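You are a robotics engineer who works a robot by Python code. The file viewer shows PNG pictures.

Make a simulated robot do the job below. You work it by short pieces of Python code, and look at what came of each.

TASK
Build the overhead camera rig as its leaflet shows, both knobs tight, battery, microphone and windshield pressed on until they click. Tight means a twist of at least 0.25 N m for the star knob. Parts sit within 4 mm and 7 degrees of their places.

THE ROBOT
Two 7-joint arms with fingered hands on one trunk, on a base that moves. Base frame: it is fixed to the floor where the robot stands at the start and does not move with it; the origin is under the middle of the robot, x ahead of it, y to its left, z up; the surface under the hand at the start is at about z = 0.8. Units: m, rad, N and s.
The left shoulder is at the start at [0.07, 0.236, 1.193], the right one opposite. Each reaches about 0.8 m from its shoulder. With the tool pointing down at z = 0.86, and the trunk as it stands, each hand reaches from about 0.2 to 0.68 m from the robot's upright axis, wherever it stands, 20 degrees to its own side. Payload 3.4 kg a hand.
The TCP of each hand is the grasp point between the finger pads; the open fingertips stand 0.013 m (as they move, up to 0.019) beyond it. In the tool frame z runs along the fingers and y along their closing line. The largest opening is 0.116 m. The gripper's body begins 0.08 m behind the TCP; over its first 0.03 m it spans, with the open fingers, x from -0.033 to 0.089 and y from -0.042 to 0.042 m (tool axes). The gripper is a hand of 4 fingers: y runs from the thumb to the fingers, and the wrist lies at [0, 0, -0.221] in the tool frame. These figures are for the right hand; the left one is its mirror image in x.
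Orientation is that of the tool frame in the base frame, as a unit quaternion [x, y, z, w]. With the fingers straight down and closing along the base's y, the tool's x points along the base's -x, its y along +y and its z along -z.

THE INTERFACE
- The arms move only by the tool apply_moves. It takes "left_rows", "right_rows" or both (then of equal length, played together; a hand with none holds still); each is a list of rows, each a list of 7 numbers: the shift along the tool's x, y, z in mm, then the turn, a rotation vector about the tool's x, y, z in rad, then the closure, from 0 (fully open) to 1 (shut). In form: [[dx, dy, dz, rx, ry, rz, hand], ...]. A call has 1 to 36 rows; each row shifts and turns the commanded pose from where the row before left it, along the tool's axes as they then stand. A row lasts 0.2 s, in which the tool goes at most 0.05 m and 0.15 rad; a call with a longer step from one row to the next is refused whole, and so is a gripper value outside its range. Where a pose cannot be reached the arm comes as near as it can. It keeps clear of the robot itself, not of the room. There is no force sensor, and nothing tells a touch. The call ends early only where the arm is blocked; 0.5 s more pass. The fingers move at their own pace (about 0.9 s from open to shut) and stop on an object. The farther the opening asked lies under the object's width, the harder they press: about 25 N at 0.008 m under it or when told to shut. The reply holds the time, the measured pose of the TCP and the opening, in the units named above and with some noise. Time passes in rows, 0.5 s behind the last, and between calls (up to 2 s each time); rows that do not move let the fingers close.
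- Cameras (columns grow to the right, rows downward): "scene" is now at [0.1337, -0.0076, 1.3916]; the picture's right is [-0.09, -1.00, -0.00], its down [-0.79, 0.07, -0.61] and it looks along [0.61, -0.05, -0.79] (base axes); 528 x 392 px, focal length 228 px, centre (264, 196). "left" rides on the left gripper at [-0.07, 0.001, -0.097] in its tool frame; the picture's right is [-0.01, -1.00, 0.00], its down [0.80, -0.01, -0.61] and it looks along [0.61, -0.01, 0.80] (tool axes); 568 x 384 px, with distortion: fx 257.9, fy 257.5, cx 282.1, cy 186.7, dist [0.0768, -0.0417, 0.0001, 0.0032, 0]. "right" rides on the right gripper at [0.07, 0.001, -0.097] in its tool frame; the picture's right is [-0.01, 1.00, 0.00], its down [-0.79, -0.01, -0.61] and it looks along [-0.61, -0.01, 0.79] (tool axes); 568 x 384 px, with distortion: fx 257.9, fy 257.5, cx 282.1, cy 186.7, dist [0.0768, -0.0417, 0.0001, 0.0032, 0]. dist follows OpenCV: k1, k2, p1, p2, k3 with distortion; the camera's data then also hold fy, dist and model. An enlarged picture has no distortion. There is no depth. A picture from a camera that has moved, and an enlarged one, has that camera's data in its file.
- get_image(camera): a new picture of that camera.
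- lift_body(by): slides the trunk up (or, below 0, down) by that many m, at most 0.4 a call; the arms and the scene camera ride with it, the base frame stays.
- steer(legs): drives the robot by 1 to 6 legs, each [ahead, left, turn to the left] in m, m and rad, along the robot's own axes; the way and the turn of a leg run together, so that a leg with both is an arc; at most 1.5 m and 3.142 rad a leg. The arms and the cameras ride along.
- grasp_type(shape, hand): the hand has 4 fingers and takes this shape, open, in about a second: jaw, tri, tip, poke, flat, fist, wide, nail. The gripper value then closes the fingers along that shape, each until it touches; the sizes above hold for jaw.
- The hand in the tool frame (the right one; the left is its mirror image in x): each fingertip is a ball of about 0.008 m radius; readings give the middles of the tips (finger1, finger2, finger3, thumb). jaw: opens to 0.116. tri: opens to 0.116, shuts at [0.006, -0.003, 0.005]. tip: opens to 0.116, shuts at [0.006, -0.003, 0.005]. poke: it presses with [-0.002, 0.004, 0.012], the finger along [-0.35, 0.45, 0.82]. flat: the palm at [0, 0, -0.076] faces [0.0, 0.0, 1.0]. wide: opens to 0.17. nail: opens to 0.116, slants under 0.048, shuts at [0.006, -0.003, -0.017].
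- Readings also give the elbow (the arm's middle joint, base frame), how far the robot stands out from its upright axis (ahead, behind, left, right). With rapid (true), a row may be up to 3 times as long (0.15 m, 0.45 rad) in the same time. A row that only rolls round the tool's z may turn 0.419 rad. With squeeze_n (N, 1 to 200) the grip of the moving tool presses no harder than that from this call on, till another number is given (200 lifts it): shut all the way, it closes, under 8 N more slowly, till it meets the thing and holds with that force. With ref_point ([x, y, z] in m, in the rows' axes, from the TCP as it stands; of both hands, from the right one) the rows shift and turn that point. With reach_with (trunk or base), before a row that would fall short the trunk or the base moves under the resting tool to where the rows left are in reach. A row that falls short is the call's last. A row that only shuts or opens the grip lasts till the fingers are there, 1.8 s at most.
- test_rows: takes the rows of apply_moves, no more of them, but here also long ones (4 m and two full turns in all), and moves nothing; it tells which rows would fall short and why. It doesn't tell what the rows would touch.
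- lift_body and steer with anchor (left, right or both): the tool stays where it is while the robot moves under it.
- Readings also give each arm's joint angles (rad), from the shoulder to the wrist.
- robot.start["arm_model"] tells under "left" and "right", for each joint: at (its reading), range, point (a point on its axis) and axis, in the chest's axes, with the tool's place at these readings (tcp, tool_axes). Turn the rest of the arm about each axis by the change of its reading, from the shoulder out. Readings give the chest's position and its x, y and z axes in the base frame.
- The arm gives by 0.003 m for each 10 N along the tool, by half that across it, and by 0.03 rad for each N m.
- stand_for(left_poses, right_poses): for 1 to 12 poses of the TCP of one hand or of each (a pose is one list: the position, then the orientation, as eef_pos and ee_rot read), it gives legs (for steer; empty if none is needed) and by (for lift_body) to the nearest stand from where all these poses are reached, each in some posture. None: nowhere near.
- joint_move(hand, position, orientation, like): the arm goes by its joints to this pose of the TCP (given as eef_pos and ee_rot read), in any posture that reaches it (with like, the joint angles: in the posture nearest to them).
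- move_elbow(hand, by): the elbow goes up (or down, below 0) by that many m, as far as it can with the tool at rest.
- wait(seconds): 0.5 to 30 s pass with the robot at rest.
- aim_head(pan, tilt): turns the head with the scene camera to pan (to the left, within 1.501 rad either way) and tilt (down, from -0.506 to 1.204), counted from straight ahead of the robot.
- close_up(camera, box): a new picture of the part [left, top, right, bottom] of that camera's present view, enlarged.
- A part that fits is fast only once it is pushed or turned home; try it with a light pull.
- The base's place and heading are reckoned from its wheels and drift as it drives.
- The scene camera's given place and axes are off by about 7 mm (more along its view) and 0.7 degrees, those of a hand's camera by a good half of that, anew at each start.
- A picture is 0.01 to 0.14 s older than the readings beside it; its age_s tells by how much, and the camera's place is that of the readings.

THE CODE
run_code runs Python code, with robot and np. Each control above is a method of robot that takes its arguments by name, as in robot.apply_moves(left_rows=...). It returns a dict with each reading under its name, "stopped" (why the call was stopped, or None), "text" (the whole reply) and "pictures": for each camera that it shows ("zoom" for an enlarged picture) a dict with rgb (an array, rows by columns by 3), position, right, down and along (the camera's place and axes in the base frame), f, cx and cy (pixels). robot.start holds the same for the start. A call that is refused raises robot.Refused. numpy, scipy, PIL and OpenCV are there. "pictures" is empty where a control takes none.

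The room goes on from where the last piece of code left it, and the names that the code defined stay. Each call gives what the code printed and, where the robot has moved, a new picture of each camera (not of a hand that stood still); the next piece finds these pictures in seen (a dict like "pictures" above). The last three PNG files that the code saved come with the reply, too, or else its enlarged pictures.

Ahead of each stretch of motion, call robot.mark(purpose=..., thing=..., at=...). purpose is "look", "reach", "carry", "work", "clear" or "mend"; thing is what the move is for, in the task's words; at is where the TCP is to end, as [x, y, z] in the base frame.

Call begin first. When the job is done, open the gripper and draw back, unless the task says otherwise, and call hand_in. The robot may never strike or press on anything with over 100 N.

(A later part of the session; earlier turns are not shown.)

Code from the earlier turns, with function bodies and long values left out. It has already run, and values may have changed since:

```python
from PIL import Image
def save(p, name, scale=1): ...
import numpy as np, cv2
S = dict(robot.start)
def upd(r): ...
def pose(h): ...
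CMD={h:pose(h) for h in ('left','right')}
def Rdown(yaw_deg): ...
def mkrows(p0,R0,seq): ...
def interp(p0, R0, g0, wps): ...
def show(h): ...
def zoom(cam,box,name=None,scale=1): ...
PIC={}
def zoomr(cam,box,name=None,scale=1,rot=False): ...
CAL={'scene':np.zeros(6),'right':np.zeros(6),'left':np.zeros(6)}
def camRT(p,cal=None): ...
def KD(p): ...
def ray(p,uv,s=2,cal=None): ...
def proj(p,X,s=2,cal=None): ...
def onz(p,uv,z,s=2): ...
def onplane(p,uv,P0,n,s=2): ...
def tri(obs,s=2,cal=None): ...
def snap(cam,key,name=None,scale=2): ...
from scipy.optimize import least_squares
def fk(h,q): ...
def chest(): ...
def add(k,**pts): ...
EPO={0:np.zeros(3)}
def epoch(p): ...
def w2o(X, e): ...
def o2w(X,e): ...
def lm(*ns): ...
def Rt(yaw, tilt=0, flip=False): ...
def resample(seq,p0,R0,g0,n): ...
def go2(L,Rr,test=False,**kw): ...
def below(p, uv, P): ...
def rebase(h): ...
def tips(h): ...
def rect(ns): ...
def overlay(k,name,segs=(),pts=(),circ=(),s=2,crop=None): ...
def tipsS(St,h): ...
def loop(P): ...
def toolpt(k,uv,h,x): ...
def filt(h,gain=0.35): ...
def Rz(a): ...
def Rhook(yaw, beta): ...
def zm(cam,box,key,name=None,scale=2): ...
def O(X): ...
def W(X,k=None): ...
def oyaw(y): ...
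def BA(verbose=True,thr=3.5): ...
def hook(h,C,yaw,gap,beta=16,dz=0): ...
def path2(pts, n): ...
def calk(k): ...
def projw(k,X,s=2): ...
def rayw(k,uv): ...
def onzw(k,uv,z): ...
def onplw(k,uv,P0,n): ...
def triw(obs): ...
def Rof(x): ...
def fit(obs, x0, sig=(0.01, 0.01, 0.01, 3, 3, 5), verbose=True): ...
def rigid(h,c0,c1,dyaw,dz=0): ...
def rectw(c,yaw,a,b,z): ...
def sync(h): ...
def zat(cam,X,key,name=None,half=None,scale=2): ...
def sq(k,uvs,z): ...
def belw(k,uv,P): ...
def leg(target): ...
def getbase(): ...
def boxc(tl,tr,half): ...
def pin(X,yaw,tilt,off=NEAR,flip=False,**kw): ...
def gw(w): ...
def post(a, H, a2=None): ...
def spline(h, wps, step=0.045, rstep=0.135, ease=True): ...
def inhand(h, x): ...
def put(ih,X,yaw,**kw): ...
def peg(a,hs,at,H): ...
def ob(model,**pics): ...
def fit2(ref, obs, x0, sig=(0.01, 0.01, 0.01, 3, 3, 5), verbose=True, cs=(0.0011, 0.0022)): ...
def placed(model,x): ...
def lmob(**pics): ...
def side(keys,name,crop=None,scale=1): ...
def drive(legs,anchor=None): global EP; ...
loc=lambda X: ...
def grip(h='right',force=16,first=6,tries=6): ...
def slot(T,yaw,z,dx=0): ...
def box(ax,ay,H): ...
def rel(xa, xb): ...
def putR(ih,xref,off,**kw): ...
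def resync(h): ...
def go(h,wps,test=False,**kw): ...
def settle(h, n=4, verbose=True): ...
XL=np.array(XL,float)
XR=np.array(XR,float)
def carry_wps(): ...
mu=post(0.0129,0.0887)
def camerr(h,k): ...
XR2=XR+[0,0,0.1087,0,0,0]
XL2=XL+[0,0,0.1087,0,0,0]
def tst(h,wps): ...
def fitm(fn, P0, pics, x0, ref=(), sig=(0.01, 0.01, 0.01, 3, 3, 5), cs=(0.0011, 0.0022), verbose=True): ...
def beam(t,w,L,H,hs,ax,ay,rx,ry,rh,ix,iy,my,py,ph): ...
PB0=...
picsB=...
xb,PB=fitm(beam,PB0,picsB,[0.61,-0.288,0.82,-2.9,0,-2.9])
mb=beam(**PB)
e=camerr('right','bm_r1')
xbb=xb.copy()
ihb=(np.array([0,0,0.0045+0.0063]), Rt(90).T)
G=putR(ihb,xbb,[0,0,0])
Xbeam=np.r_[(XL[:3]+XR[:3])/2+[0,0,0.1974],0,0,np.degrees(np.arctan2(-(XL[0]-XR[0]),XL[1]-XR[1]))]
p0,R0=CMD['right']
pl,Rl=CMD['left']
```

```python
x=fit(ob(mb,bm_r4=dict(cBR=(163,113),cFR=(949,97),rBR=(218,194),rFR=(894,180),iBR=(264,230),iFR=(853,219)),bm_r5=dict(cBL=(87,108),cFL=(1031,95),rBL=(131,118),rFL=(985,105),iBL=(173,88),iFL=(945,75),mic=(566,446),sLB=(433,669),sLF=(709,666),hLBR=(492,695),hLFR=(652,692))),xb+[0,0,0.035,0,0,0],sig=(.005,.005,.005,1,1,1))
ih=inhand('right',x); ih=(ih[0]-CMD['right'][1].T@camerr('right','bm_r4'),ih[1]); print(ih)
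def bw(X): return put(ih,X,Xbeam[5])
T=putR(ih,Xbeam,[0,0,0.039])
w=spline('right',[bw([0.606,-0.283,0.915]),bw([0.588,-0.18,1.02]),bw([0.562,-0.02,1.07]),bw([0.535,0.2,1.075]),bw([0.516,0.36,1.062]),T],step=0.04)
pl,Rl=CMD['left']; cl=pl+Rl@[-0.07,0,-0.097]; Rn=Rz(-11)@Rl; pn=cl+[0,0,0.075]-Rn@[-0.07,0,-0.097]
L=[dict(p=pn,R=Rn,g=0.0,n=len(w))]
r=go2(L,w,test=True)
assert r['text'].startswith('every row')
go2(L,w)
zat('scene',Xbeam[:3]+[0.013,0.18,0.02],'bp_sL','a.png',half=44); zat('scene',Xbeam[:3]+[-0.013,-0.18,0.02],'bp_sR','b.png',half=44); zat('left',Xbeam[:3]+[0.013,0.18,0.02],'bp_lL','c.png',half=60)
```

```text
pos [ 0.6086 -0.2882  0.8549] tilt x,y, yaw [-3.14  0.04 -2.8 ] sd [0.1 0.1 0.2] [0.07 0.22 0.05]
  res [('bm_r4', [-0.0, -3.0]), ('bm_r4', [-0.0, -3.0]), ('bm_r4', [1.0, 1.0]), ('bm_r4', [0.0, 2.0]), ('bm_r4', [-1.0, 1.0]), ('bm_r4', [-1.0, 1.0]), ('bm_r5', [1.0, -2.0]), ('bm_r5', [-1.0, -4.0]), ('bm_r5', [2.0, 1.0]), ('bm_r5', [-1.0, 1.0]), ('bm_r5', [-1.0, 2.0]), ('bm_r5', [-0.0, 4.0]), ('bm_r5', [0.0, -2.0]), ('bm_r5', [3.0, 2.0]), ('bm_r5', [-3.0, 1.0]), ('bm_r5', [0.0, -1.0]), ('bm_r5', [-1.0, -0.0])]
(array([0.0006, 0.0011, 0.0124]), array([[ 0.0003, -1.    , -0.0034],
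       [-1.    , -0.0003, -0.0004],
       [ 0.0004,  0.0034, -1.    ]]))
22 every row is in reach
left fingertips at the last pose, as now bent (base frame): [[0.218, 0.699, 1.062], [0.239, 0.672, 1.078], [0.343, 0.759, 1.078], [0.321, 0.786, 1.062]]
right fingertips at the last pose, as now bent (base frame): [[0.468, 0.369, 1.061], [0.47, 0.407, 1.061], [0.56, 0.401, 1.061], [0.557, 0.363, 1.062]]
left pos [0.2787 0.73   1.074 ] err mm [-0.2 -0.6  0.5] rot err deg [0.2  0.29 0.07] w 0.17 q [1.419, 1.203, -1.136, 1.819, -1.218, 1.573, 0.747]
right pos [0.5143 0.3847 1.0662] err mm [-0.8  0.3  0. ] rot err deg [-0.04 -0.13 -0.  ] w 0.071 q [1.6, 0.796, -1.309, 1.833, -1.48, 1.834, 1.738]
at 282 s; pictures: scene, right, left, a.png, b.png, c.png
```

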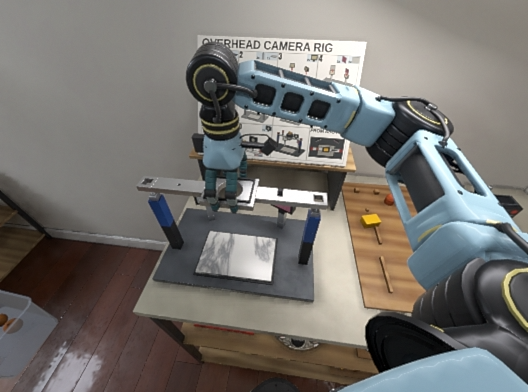

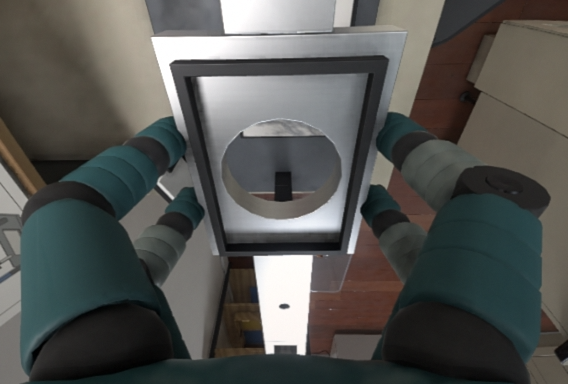

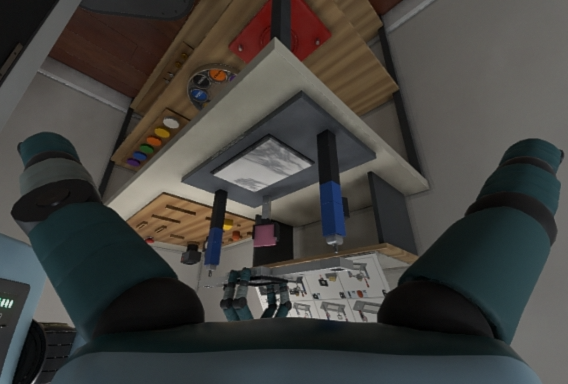

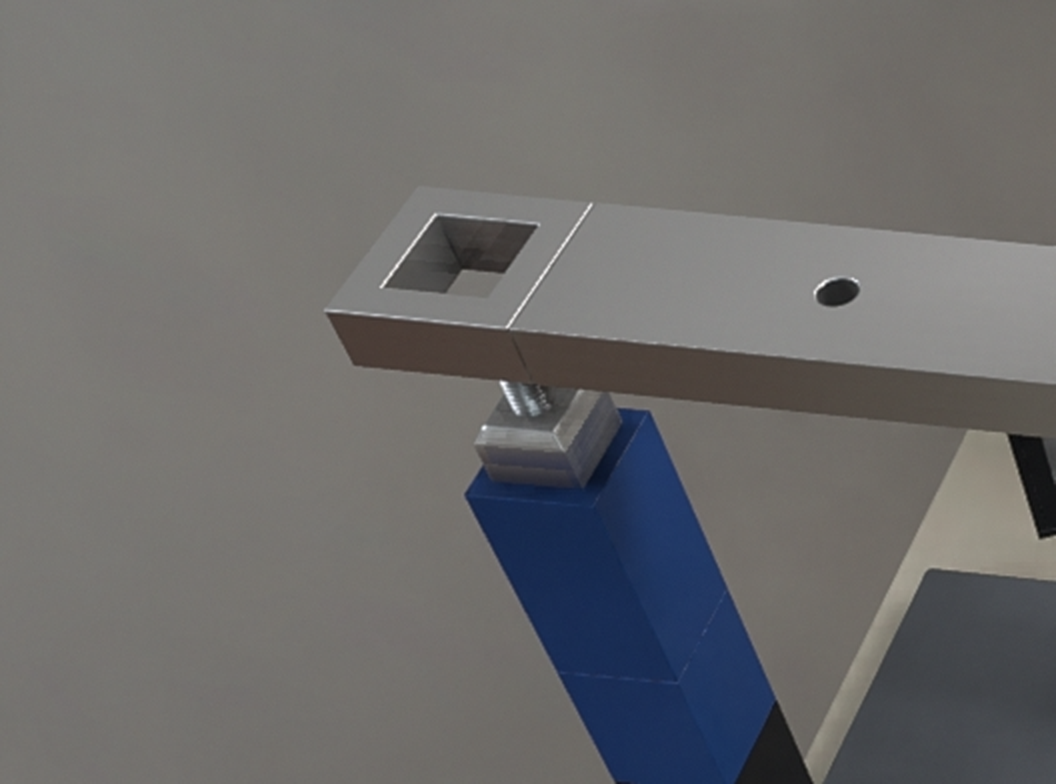

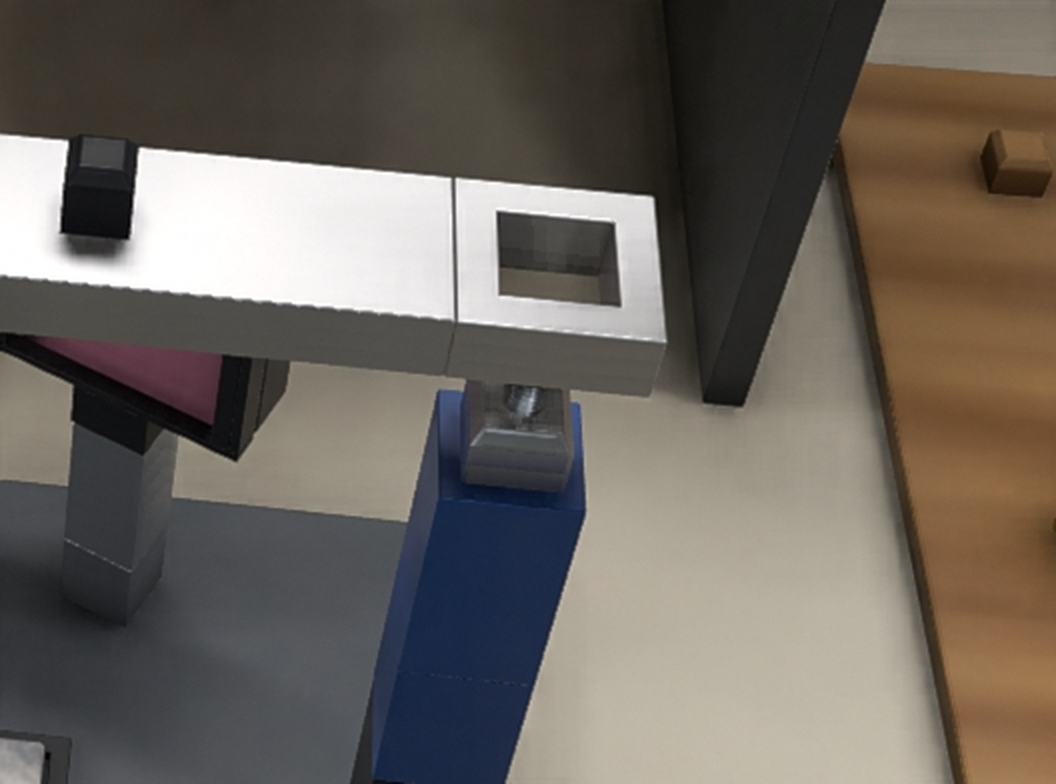

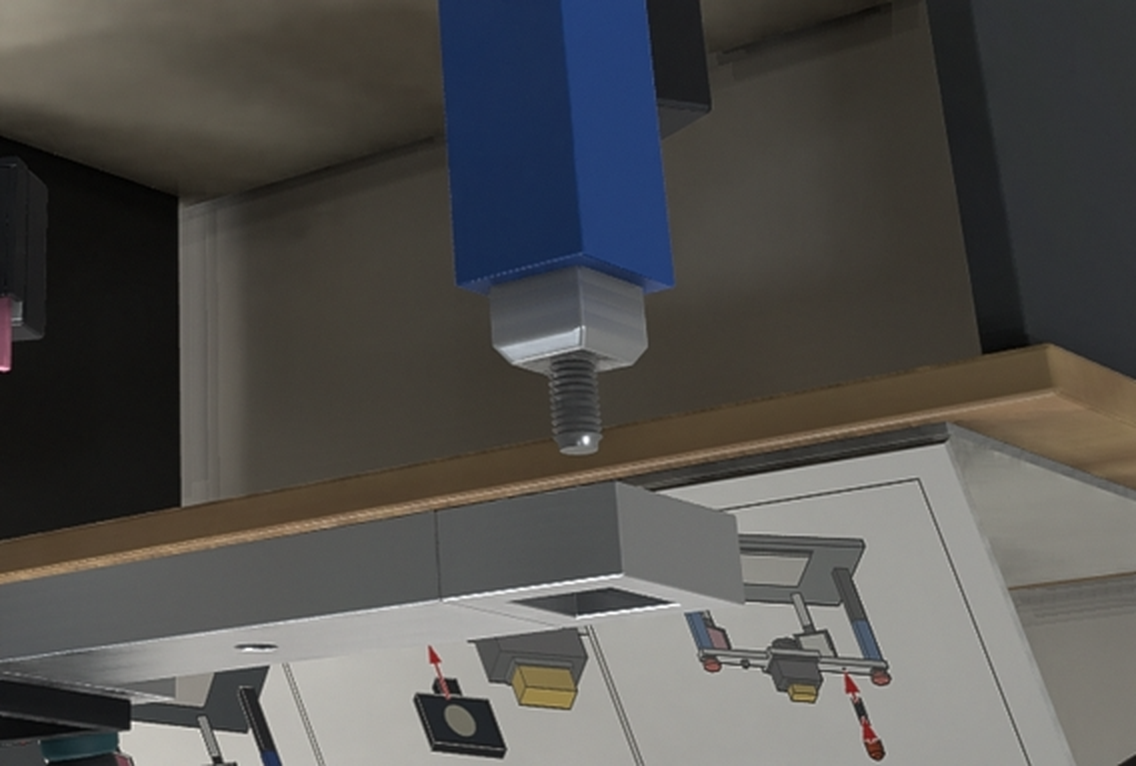

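```python
zat('left',Xbeam[:3]+[-0.013,-0.18,0.02],'bp_lR','a.png',half=48); zm('right',[200,110,370,225],'bp_r','b.png')
```

```text
at 282 s; pictures: a.png, b.png
```

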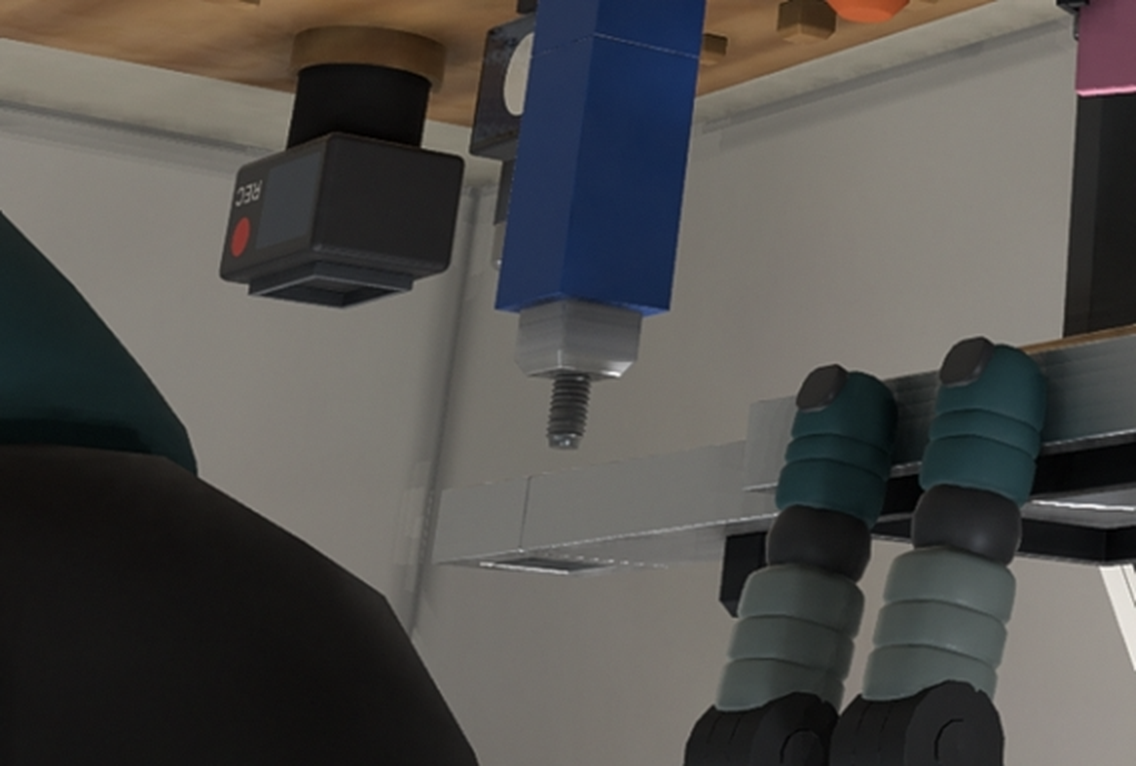

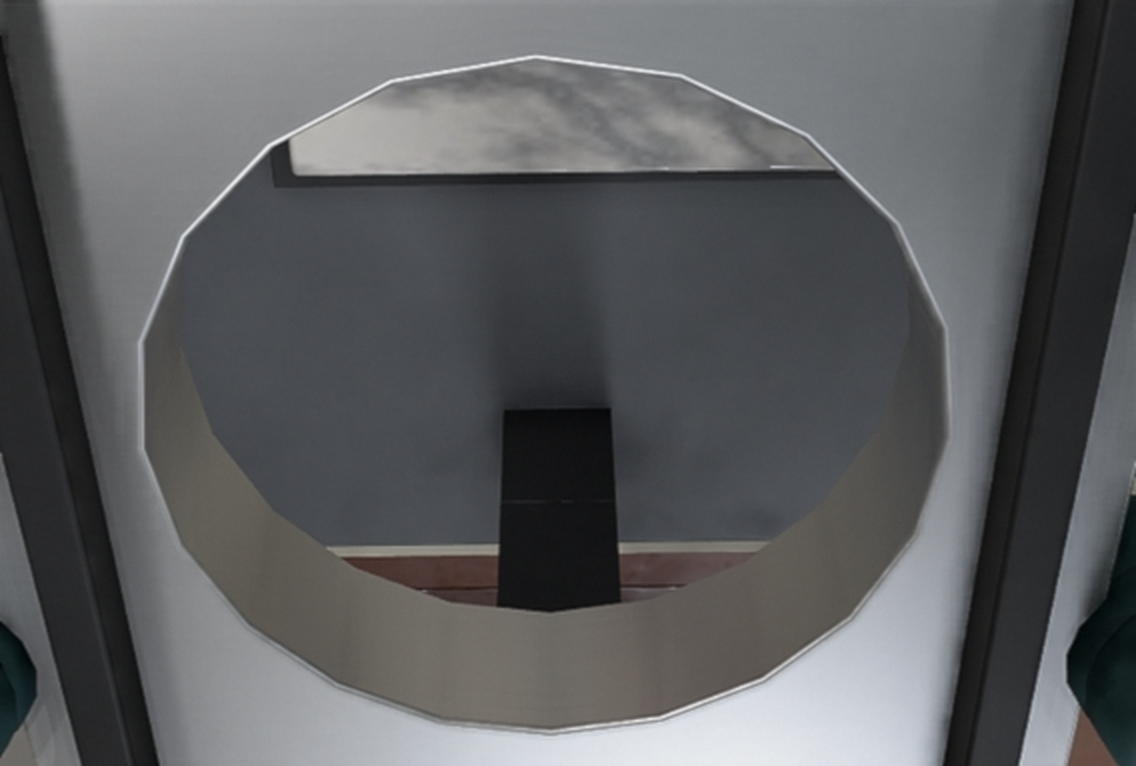

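```python
mu['stud']=(0,0,0.1164)
x0=Xbeam+[0,0,0.039,0,0,0]
refL=ob(placed(mu,XL2),bp_sL=dict(TKL=(466,494),TFL=(595,506),TFR=(650,411)),bp_lL=dict(TKL=(583,252),TFL=(456,286),TKR=(675,288),stud=(578,446)))
oL=ob(mb,bp_sL=dict(eLF=(326,311),eLB=(420,186),eLFb=(353,364),hLFL=(380,288),hLBL=(437,213),hLBR=(540,224),hLFR=(488,298),sLF=(509,329),sLB=(593,203),mic=(837,291)),bp_lL=dict(eLFb=(616,480),eLF=(622,574),eLBb=(737,515),eLB=(744,604),sLFb=(436,511),sLF=(440,599),hLFL=(615,587),hLFR=(510,602),hLBL=(680,603),mic=(256,647)))
refR=ob(placed(mu,XR2),bp_sR=dict(TKL=(439,499),TFL=(585,513),TKR=(439,391),TFR=(581,404)),bp_lR=dict(TKL=(563,298),TFL=(495,309),TKR=(670,310),stud=(565,444)))
oR=ob(mb,bp_sR=dict(eRB=(654,197),eRF=(666,343),eRFb=(651,395),sRB=(454,178),sRF=(455,321),sRFb=(446,374),hRBL=(497,211),hRBR=(615,222),hRFR=(622,307),hRFL=(498,296),peg=(103,152)),bp_lR=dict(eRFb=(441,490),eRF=(434,564),sRFb=(528,476),sRF=(522,550),hRFR=(480,565),hRFL=(534,557),cFRb=(750,402),cFR=(745,489)))
xl=fit2(refL,oL,x0,cs=(.002,.004)); xr=fit2(refR,oR,x0,cs=(.002,.004))
hl=xl[:3]+Rof(xl)@[0,PB['H'],0]; hr=xr[:3]+Rof(xr)@[0,-PB['H'],0]
print('left hole - column top',(hl-XL2[:3]-[0,0,0.0887])*1000,'right',(hr-XR2[:3]-[0,0,0.0887])*1000, np.linalg.norm(hl-hr))
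xa=fit2(refL+refR,oL+oR,x0); print(rel(Xbeam,xa))
```

```text
pos [0.5136 0.3847 1.0516] tilt x,y, yaw [ 0.21 -0.02 -4.04] sd [0.7 0.2 0.7] [0.21 0.31 0.24]
  rms 1.9 big [('bp_lL', (578, 446), [0.0, 6.0]), ('bp_lL', (440, 599), [4.0, 1.0]), ('bp_lL', (615, 587), [-4.0, -1.0]), ('bp_lL', (510, 602), [-6.0, -1.0]), ('bp_lL', (680, 603), [4.0, 0.0])]
pos [0.514  0.3844 1.0516] tilt x,y, yaw [ 0.21  0.46 -4.36] sd [0.5 0.2 0.6] [0.17 0.46 0.16]
  rms 2.0 big [('bp_lR', (563, 298), [-2.0, -7.0]), ('bp_lR', (565, 444), [-1.0, 5.0]), ('bp_sR', (103, 152), [-3.0, 6.0])]
left hole - column top [-0.1013  0.7128 37.5052] right [-0.0413  0.6084 36.2415] 0.3607404951717673
pos [0.5134 0.3845 1.0517] tilt x,y, yaw [ 0.18  0.02 -4.12] sd [0.1 0.1 0.1] [0.04 0.21 0.04]
  rms 2.1 big [('bp_lL', (578, 446), [1.0, 6.0]), ('bp_lR', (563, 298), [-2.0, -7.0]), ('bp_lR', (565, 444), [-1.0, 5.0]), ('bp_lL', (440, 599), [4.0, 1.0]), ('bp_lL', (615, 587), [-4.0, -1.0]), ('bp_lL', (510, 602), [-6.0, -2.0]), ('bp_sR', (455, 321), [4.0, -1.0]), ('bp_sR', (103, 152), [-4.0, 10.0])]
(array([ 0. ,  0.6, 36.9]), array([0.18, 0.03, 0.03]))
at 282 s; pictures: none, as the robot has not moved
```

```python
ih=inhand('right',xa)
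go('right',[putR(ih,Xbeam,[0,0,0.018],n=2),putR(ih,Xbeam,[0,0,0.005],n=4)])
zat('left',Xbeam[:3]+[0.013,0.18,0.01],'bp_lL2','c.png',half=60); zat('left',Xbeam[:3]+[-0.013,-0.18,0.01],'bp_lR2','a.png',half=48); zat('scene',Xbeam[:3]+[0,0,0.01],'bp_s2','b.png',half=110)
```

```text
right pos [0.5155 0.384  1.0333] err mm [ 0.5  0.2 -0.9] rot err deg [ 0.06 -0.03  0.03] w 0.071 q [1.543, 0.817, -1.34, 1.866, -1.532, 1.775, 1.738]
at 284 s; pictures: scene, right, c.png, a.png, b.png
```

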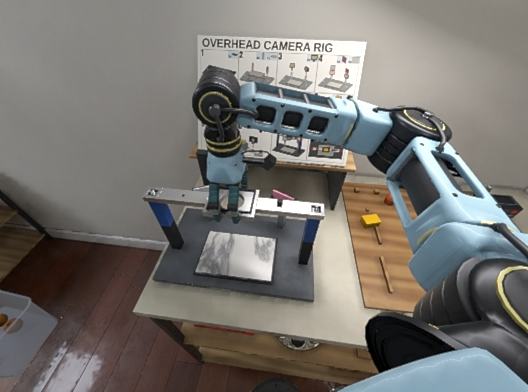

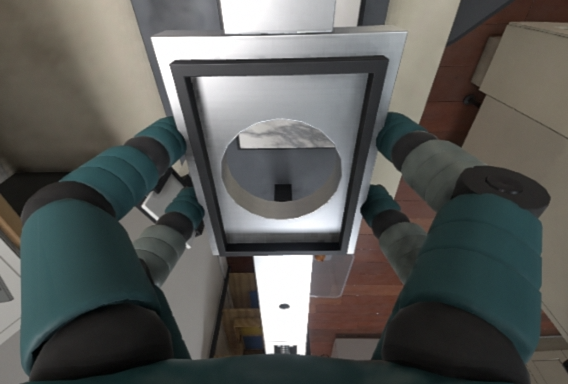

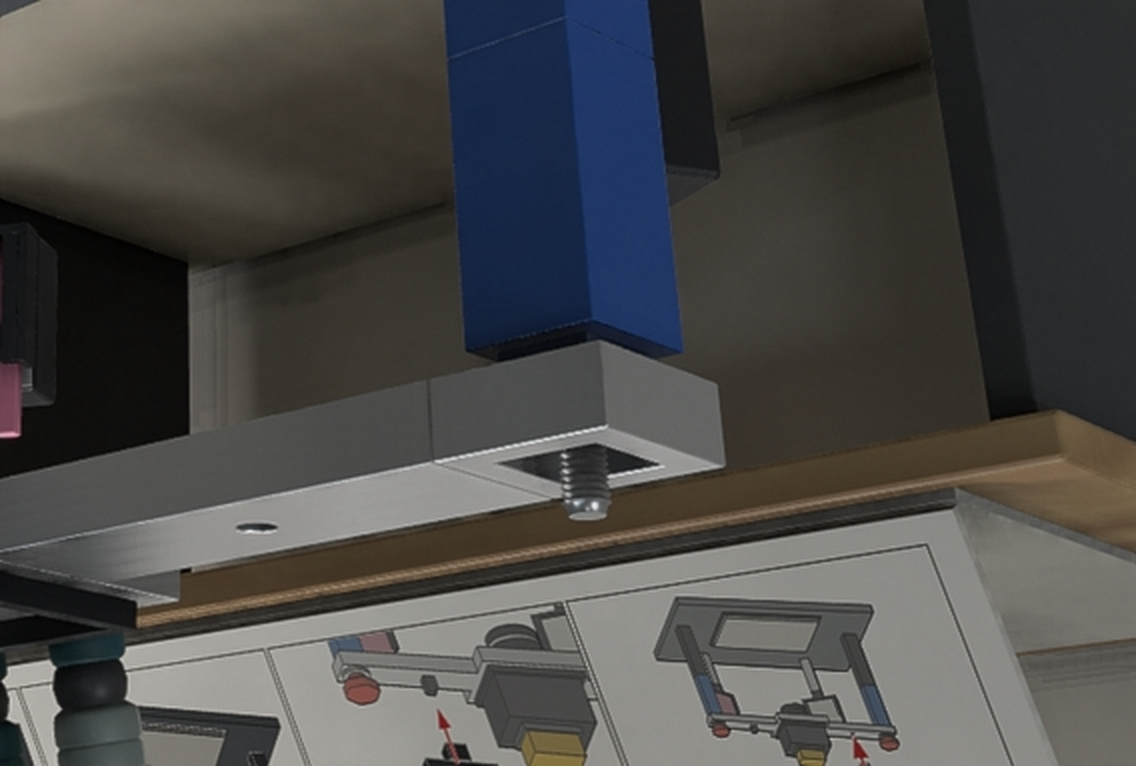

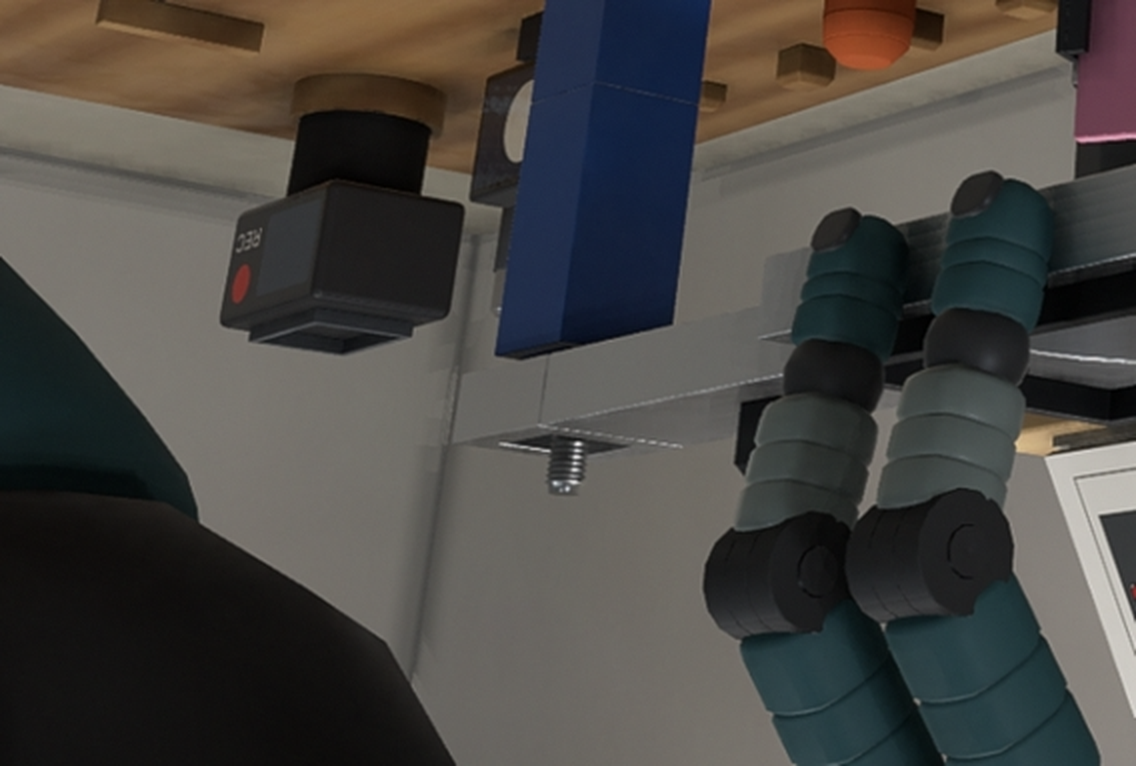

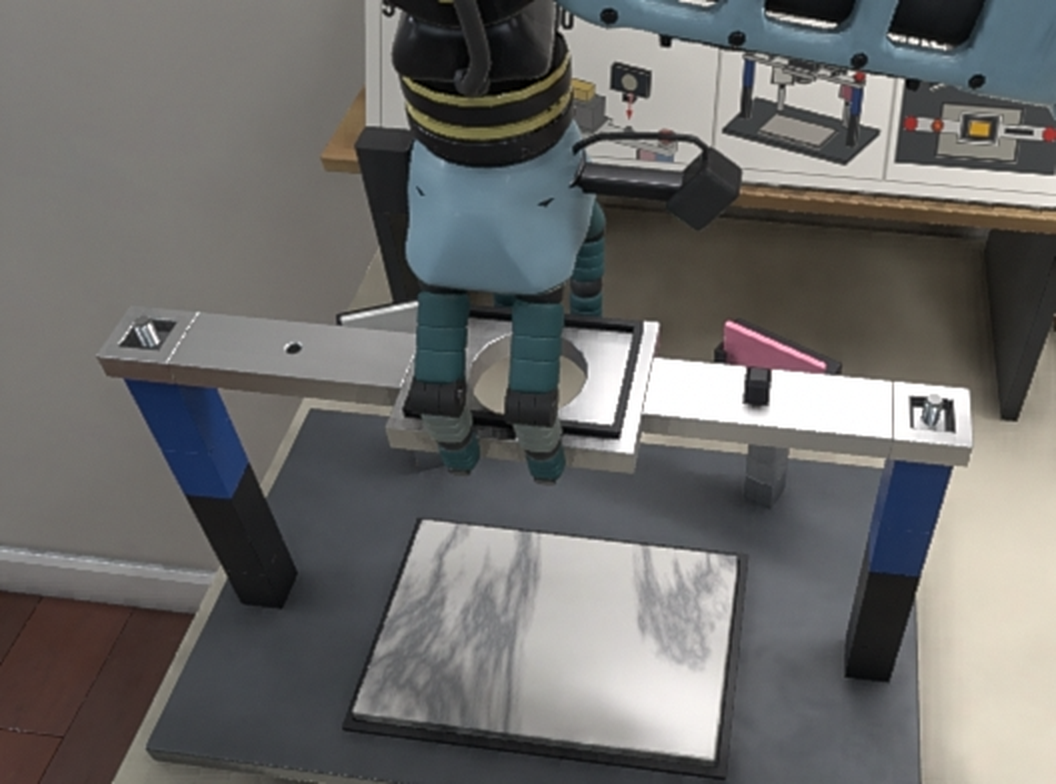

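```python
V=np.array([onzw('r3',uv,0.831) for uv in [(150,80),(92,143),(125,228),(213,267),(274,208),(243,118)]]); c=V.mean(0)
print(c,[(round(np.linalg.norm(v-c)*1000,1),round(np.degrees(np.arctan2(*(v-c)[1::-1])))) for v in V])
def crop(k,X,half,sc):
    u,v=projw(k,X,1)[0]; im=Image.fromarray(PIC[k]['rgb']).crop((int(u-half),int(v-half*0.75),int(u+half),int(v+half*0.75))); return im.resize((int(im.width*sc),int(im.height*sc)),Image.LANCZOS),(int(u-half),int(v-half*0.75))
o=Image.new('RGB',(1200,900))
for i,k in enumerate(['r0','l3','l6','l9']):
    im,org=crop(k,[0.445,-0.415,0.825],50,6); o.paste(im,((i%2)*600,(i//2)*450)); print(k,org)
o.save('a.png')
zm('scene',[200,50,330,147],'lf','b.png')
```

```text
[ 0.404  -0.3992  0.831 ] [(np.float64(18.5), -178), (np.float64(18.8), -111), (np.float64(19.8), -58), (np.float64(19.0), 0), (np.float64(19.2), 69), (np.float64(20.1), 123)]
r0 (86, 51)
l3 (223, 280)
l6 (222, 308)
l9 (222, 332)
at 284 s; pictures: a.png, b.png
```

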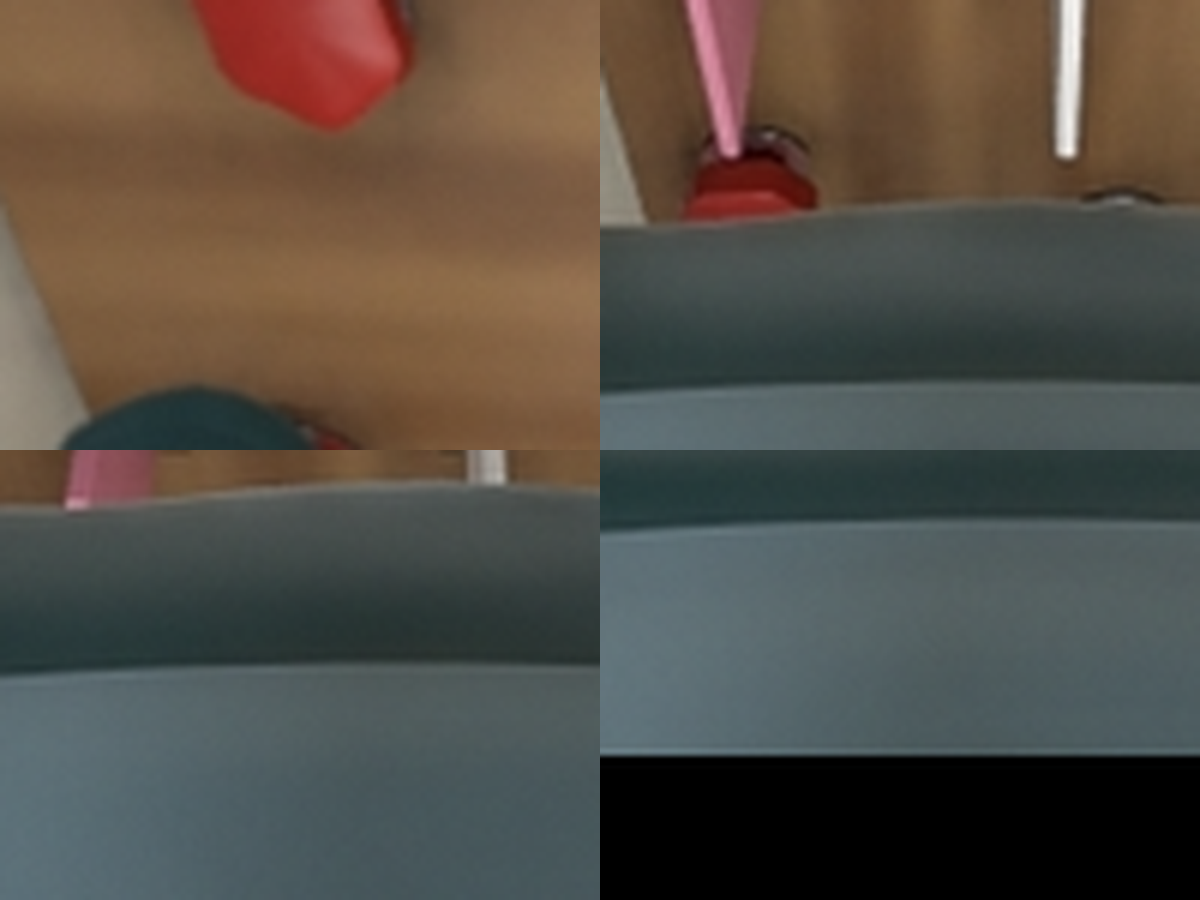

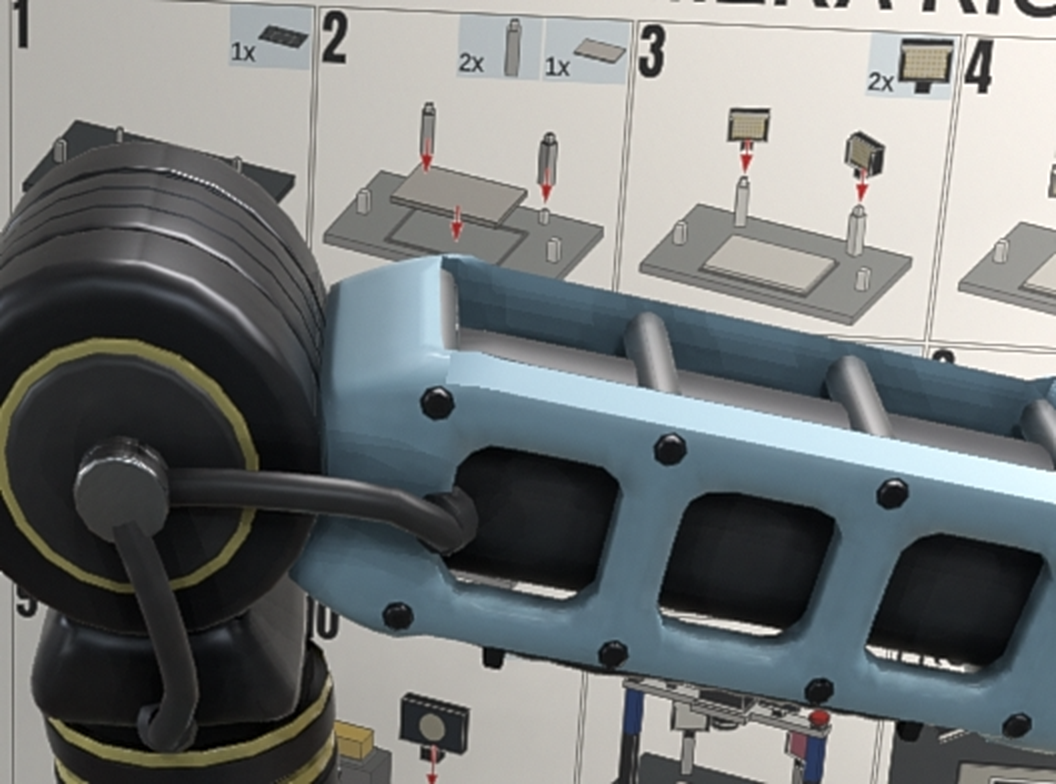

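```python
go('right',[putR(ih,Xbeam,[0,0,-0.001],n=2)])
p0,R0=CMD['right']
robot.mark(purpose='clear',thing='cross-beam',at=list(map(float,p0+[0,-0.02,0.055])))
go('right',[dict(p=p0+[0,0,0.001],g=gw(0.096),gnow=True,n=2)])
K1=np.array([0.404,-0.399,0.826])
wps=spline('right',[dict(p=p0+[0,-0.015,0.045],R=R0),dict(p=O([0.53,0.22,1.085]),R=Rt(oyaw(95),0),g=gw(0.085)),dict(p=O([0.53,0.0,1.06]),R=Rt(oyaw(112),0),g=gw(0.07)),dict(p=O([0.45,-0.28,0.96]),R=Rt(oyaw(140),0),g=gw(0.05)),dict(p=O(K1+[0,0.003,0.06]),R=Rt(oyaw(153),0))])
robot.mark(purpose='reach',thing='first knob',at=list(map(float,O(K1+[0,0,0.004]))))
go('right',wps)
zat('left',Xbeam[:3]+[0,0,0.0],'bp_l3','c.png',half=100)
zat('right',K1,'k1_r','b.png',half=80); zm('scene',[190,30,370,164],'lf','a.png')
```

```text
right pos [0.5144 0.3833 1.0299] err mm [-0.6 -0.5  1.7] rot err deg [ 0.14 -0.11  0.03] w 0.071 q [1.534, 0.82, -1.344, 1.869, -1.539, 1.766, 1.737]
right pos [0.5136 0.3855 1.0292] err mm [-1.4  1.7 -0. ] rot err deg [ 0.14 -0.11  0.03] w 0.0961 q [1.545, 0.82, -1.365, 1.868, -1.538, 1.751, 1.737]
right pos [ 0.4012 -0.3964  0.8858] err mm [ 1.  -1.1 -0.2] rot err deg [-0.22  0.05  0.25] w 0.0497 q [1.691, 2.365, -1.829, 0.946, -1.541, 1.377, -1.897]
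at 292 s; pictures: scene, right, c.png, b.png, a.png
```

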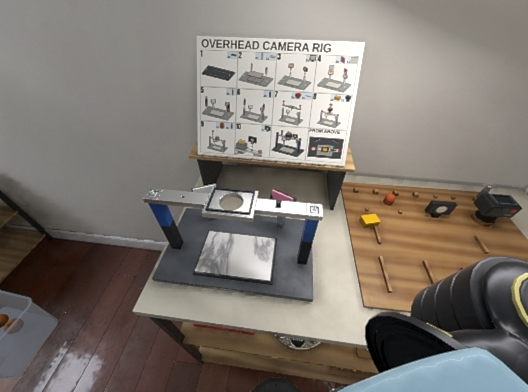

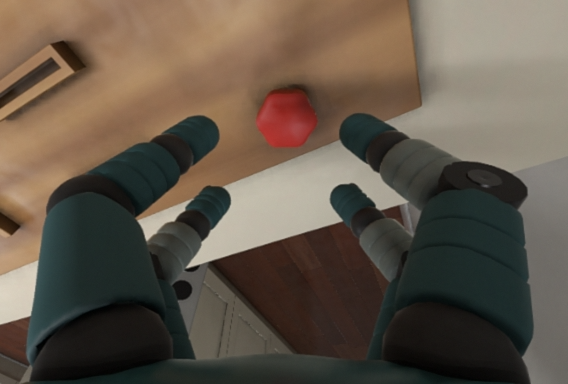

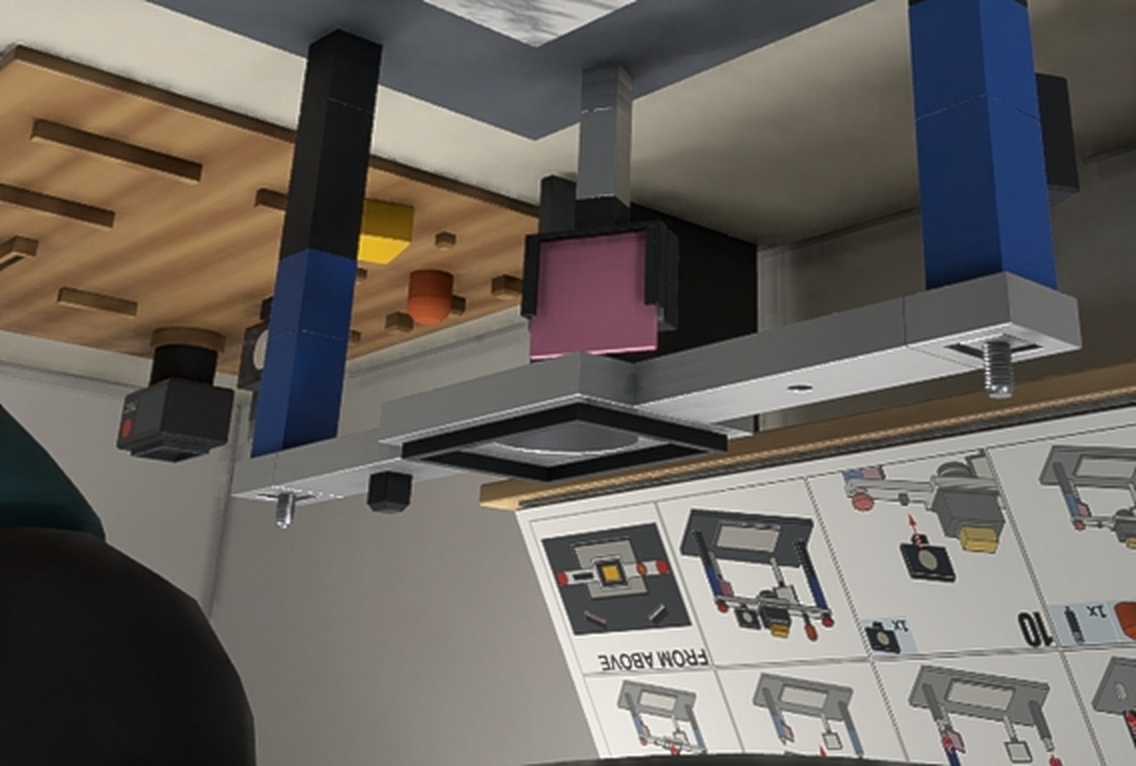

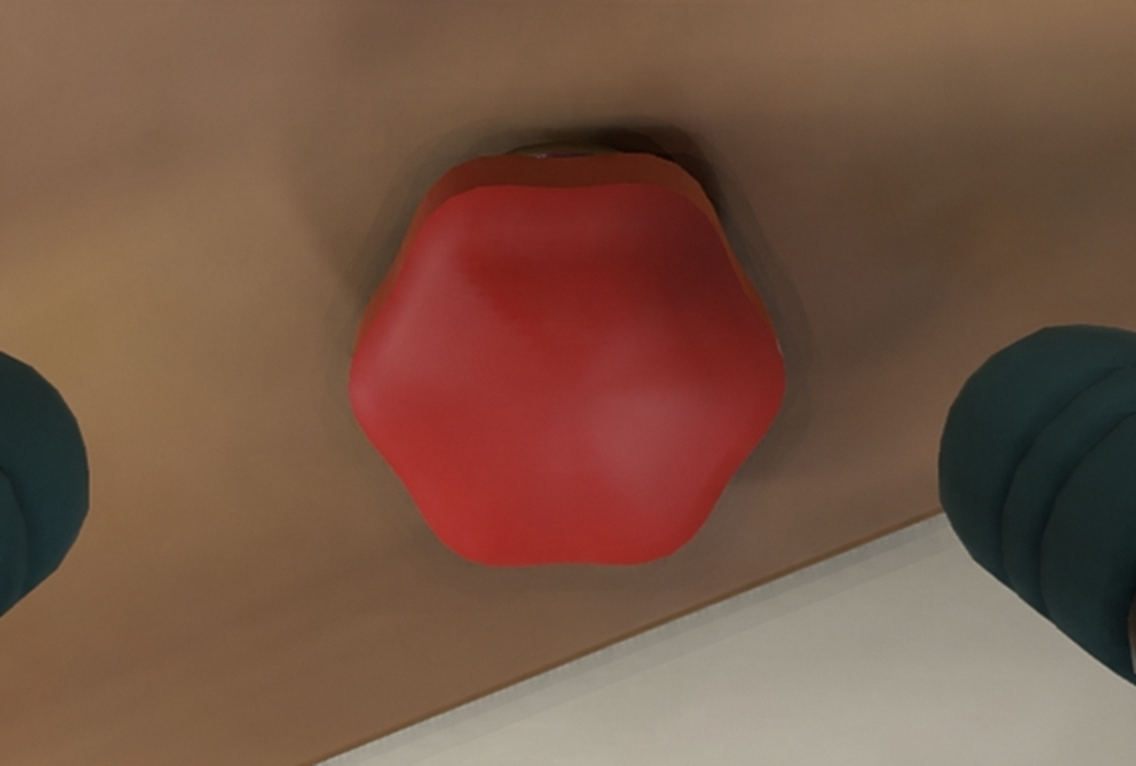

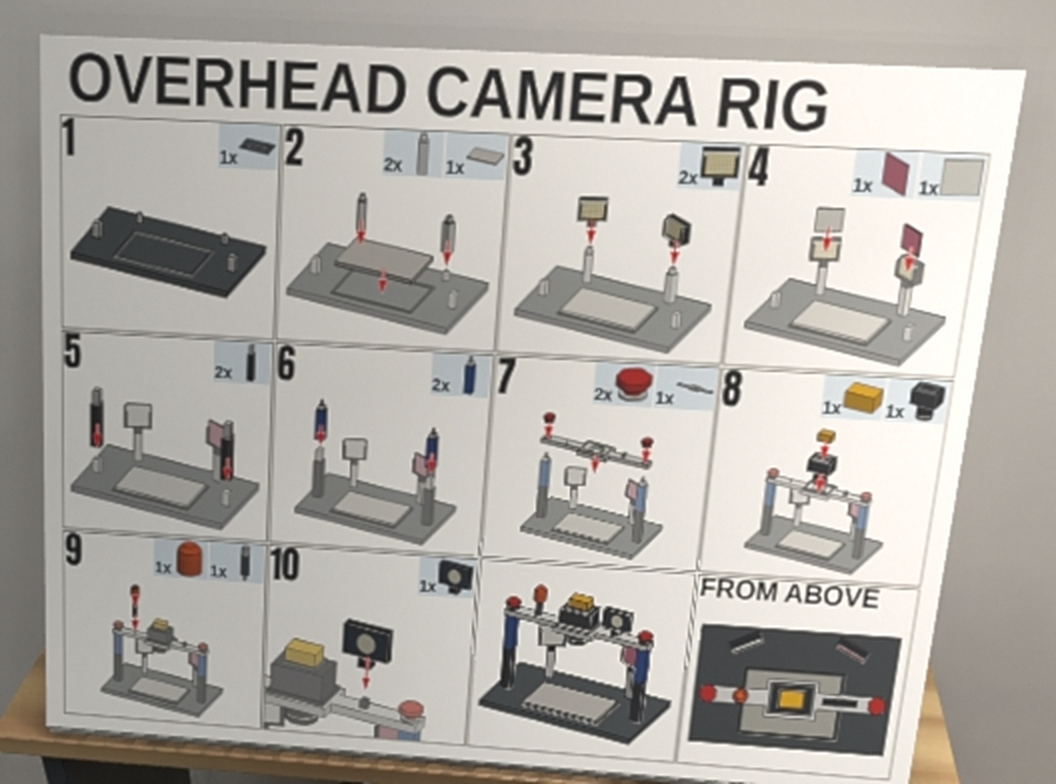

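```python
X,res_=triw([('k1_r',(568,382)),('r3',(182,175))]); print(X,res_)
for z in (X[2],0.831,0.835):
    V=np.array([onzw('k1_r',uv,z) for uv in [(349,385),(455,197),(683,193),(786,380),(675,553),(461,556)]]); c=V.mean(0)
    print(z,c,[(round(np.linalg.norm(v-c)*1000,1),round(np.degrees(np.arctan2(*(v-c)[1::-1])))) for v in V])
    e1=onzw('k1_r',(568,186),z); print('valley',np.linalg.norm(e1-c),'band bottom',belw('k1_r',(568,154),e1),'washer edge on tray',np.linalg.norm(onzw('k1_r',(568,141),0.810)[:2]-c[:2]))
zm('scene',[290,88,320,110],'lf2','a.png'); 
im,org=crop('l3',[0.404,-0.399,0.825],25,16); im.save('b.png'); print(org)
print(camerr('right','k1_r')*1000)
```

```text
[ 0.4046 -0.3999  0.8292] [0.6, 0.6]
0.8292312471314917 [ 0.4048 -0.3995  0.8292] [(np.float64(19.0), 62), (np.float64(18.7), 2), (np.float64(18.8), -57), (np.float64(18.9), -117), (np.float64(19.2), -176), (np.float64(19.3), 122)]
valley 0.017042792941583222 band bottom [ 0.4199 -0.4074  0.8208] washer edge on tray 0.015001133111039507
0.831 [ 0.4055 -0.3998  0.831 ] [(np.float64(18.8), 62), (np.float64(18.5), 2), (np.float64(18.6), -57), (np.float64(18.7), -117), (np.float64(19.0), -176), (np.float64(19.0), 122)]
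valley 0.016844408567087965 band bottom [ 0.4204 -0.4076  0.8226] washer edge on tray 0.014247166411058476
0.835 [ 0.4071 -0.4005  0.835 ] [(np.float64(18.3), 62), (np.float64(18.0), 2), (np.float64(18.1), -57), (np.float64(18.2), -117), (np.float64(18.5), -176), (np.float64(18.5), 122)]
valley 0.016395766186284785 band bottom [ 0.4216 -0.4081  0.8268] washer edge on tray 0.012543188524183188
(222, 294)
[ 2.1653  1.4494 -0.2   ]
at 292 s; pictures: a.png, b.png
```

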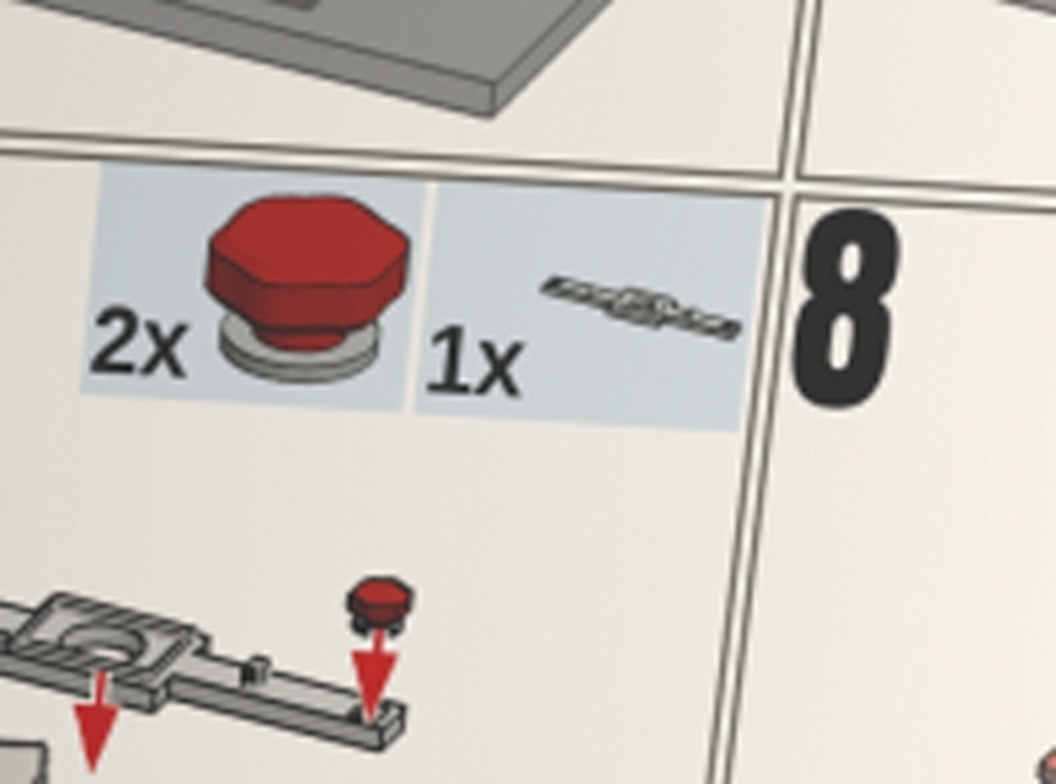

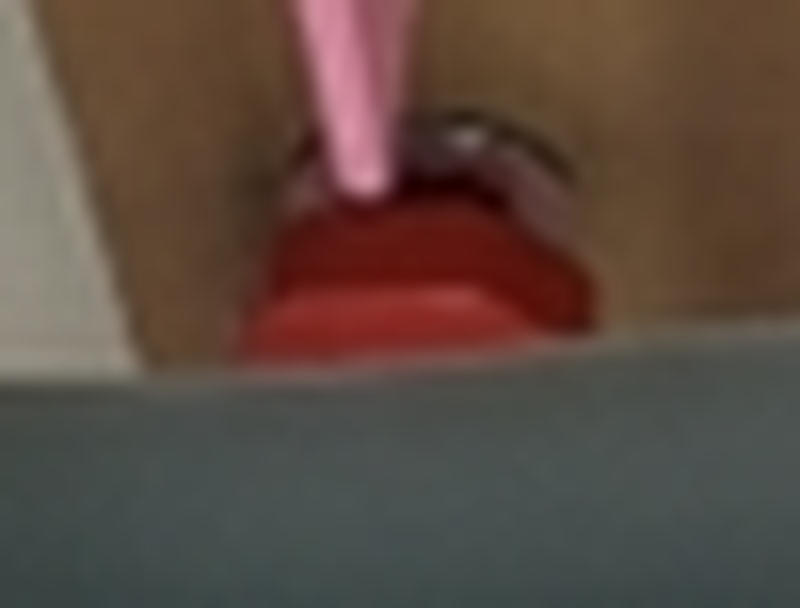

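```python
K1=np.array([0.4048,-0.3995,0.8250])
G=pin(K1,152.4,0,off=np.array([0,0.0003,0.0042])); G['p']=G['p']-np.array([0.0014,0.0004,0])
robot.mark(purpose='reach',thing='first knob',at=list(map(float,G['p'])))
go('right',[dict(p=G['p']+[0,0,0.015],R=G['R'],v=0.025),dict(p=G['p'],R=G['R'],n=1)])
zat('right',K1,'k1_r2','a.png',half=130)
grip(force=18,first=3)
zat('right',K1,'k1_r3','b.png',half=130)
```

```text
right pos [ 0.4003 -0.3985  0.8286] err mm [ 0.6  0.5 -0.6] rot err deg [-0.11  0.03  0.16] w 0.0497 q [1.869, 2.314, -1.981, 0.792, -1.588, 1.295, -1.955]
right pos [ 0.4003 -0.3985  0.8284] err mm [ 0.6  0.5 -0.8] rot err deg [-0.11  0.03  0.16] w 0.0161 q [1.869, 2.316, -1.981, 0.794, -1.588, 1.295, -1.955]
grip after 1 [[0.0191, 0.0139, 0.0032], [-0.0193, 0.0133, 0.0032], [-0.019, -0.0147, 0.003], [0.0196, -0.0156, 0.0045]]
at 296 s; pictures: scene, right, a.png, b.png
```

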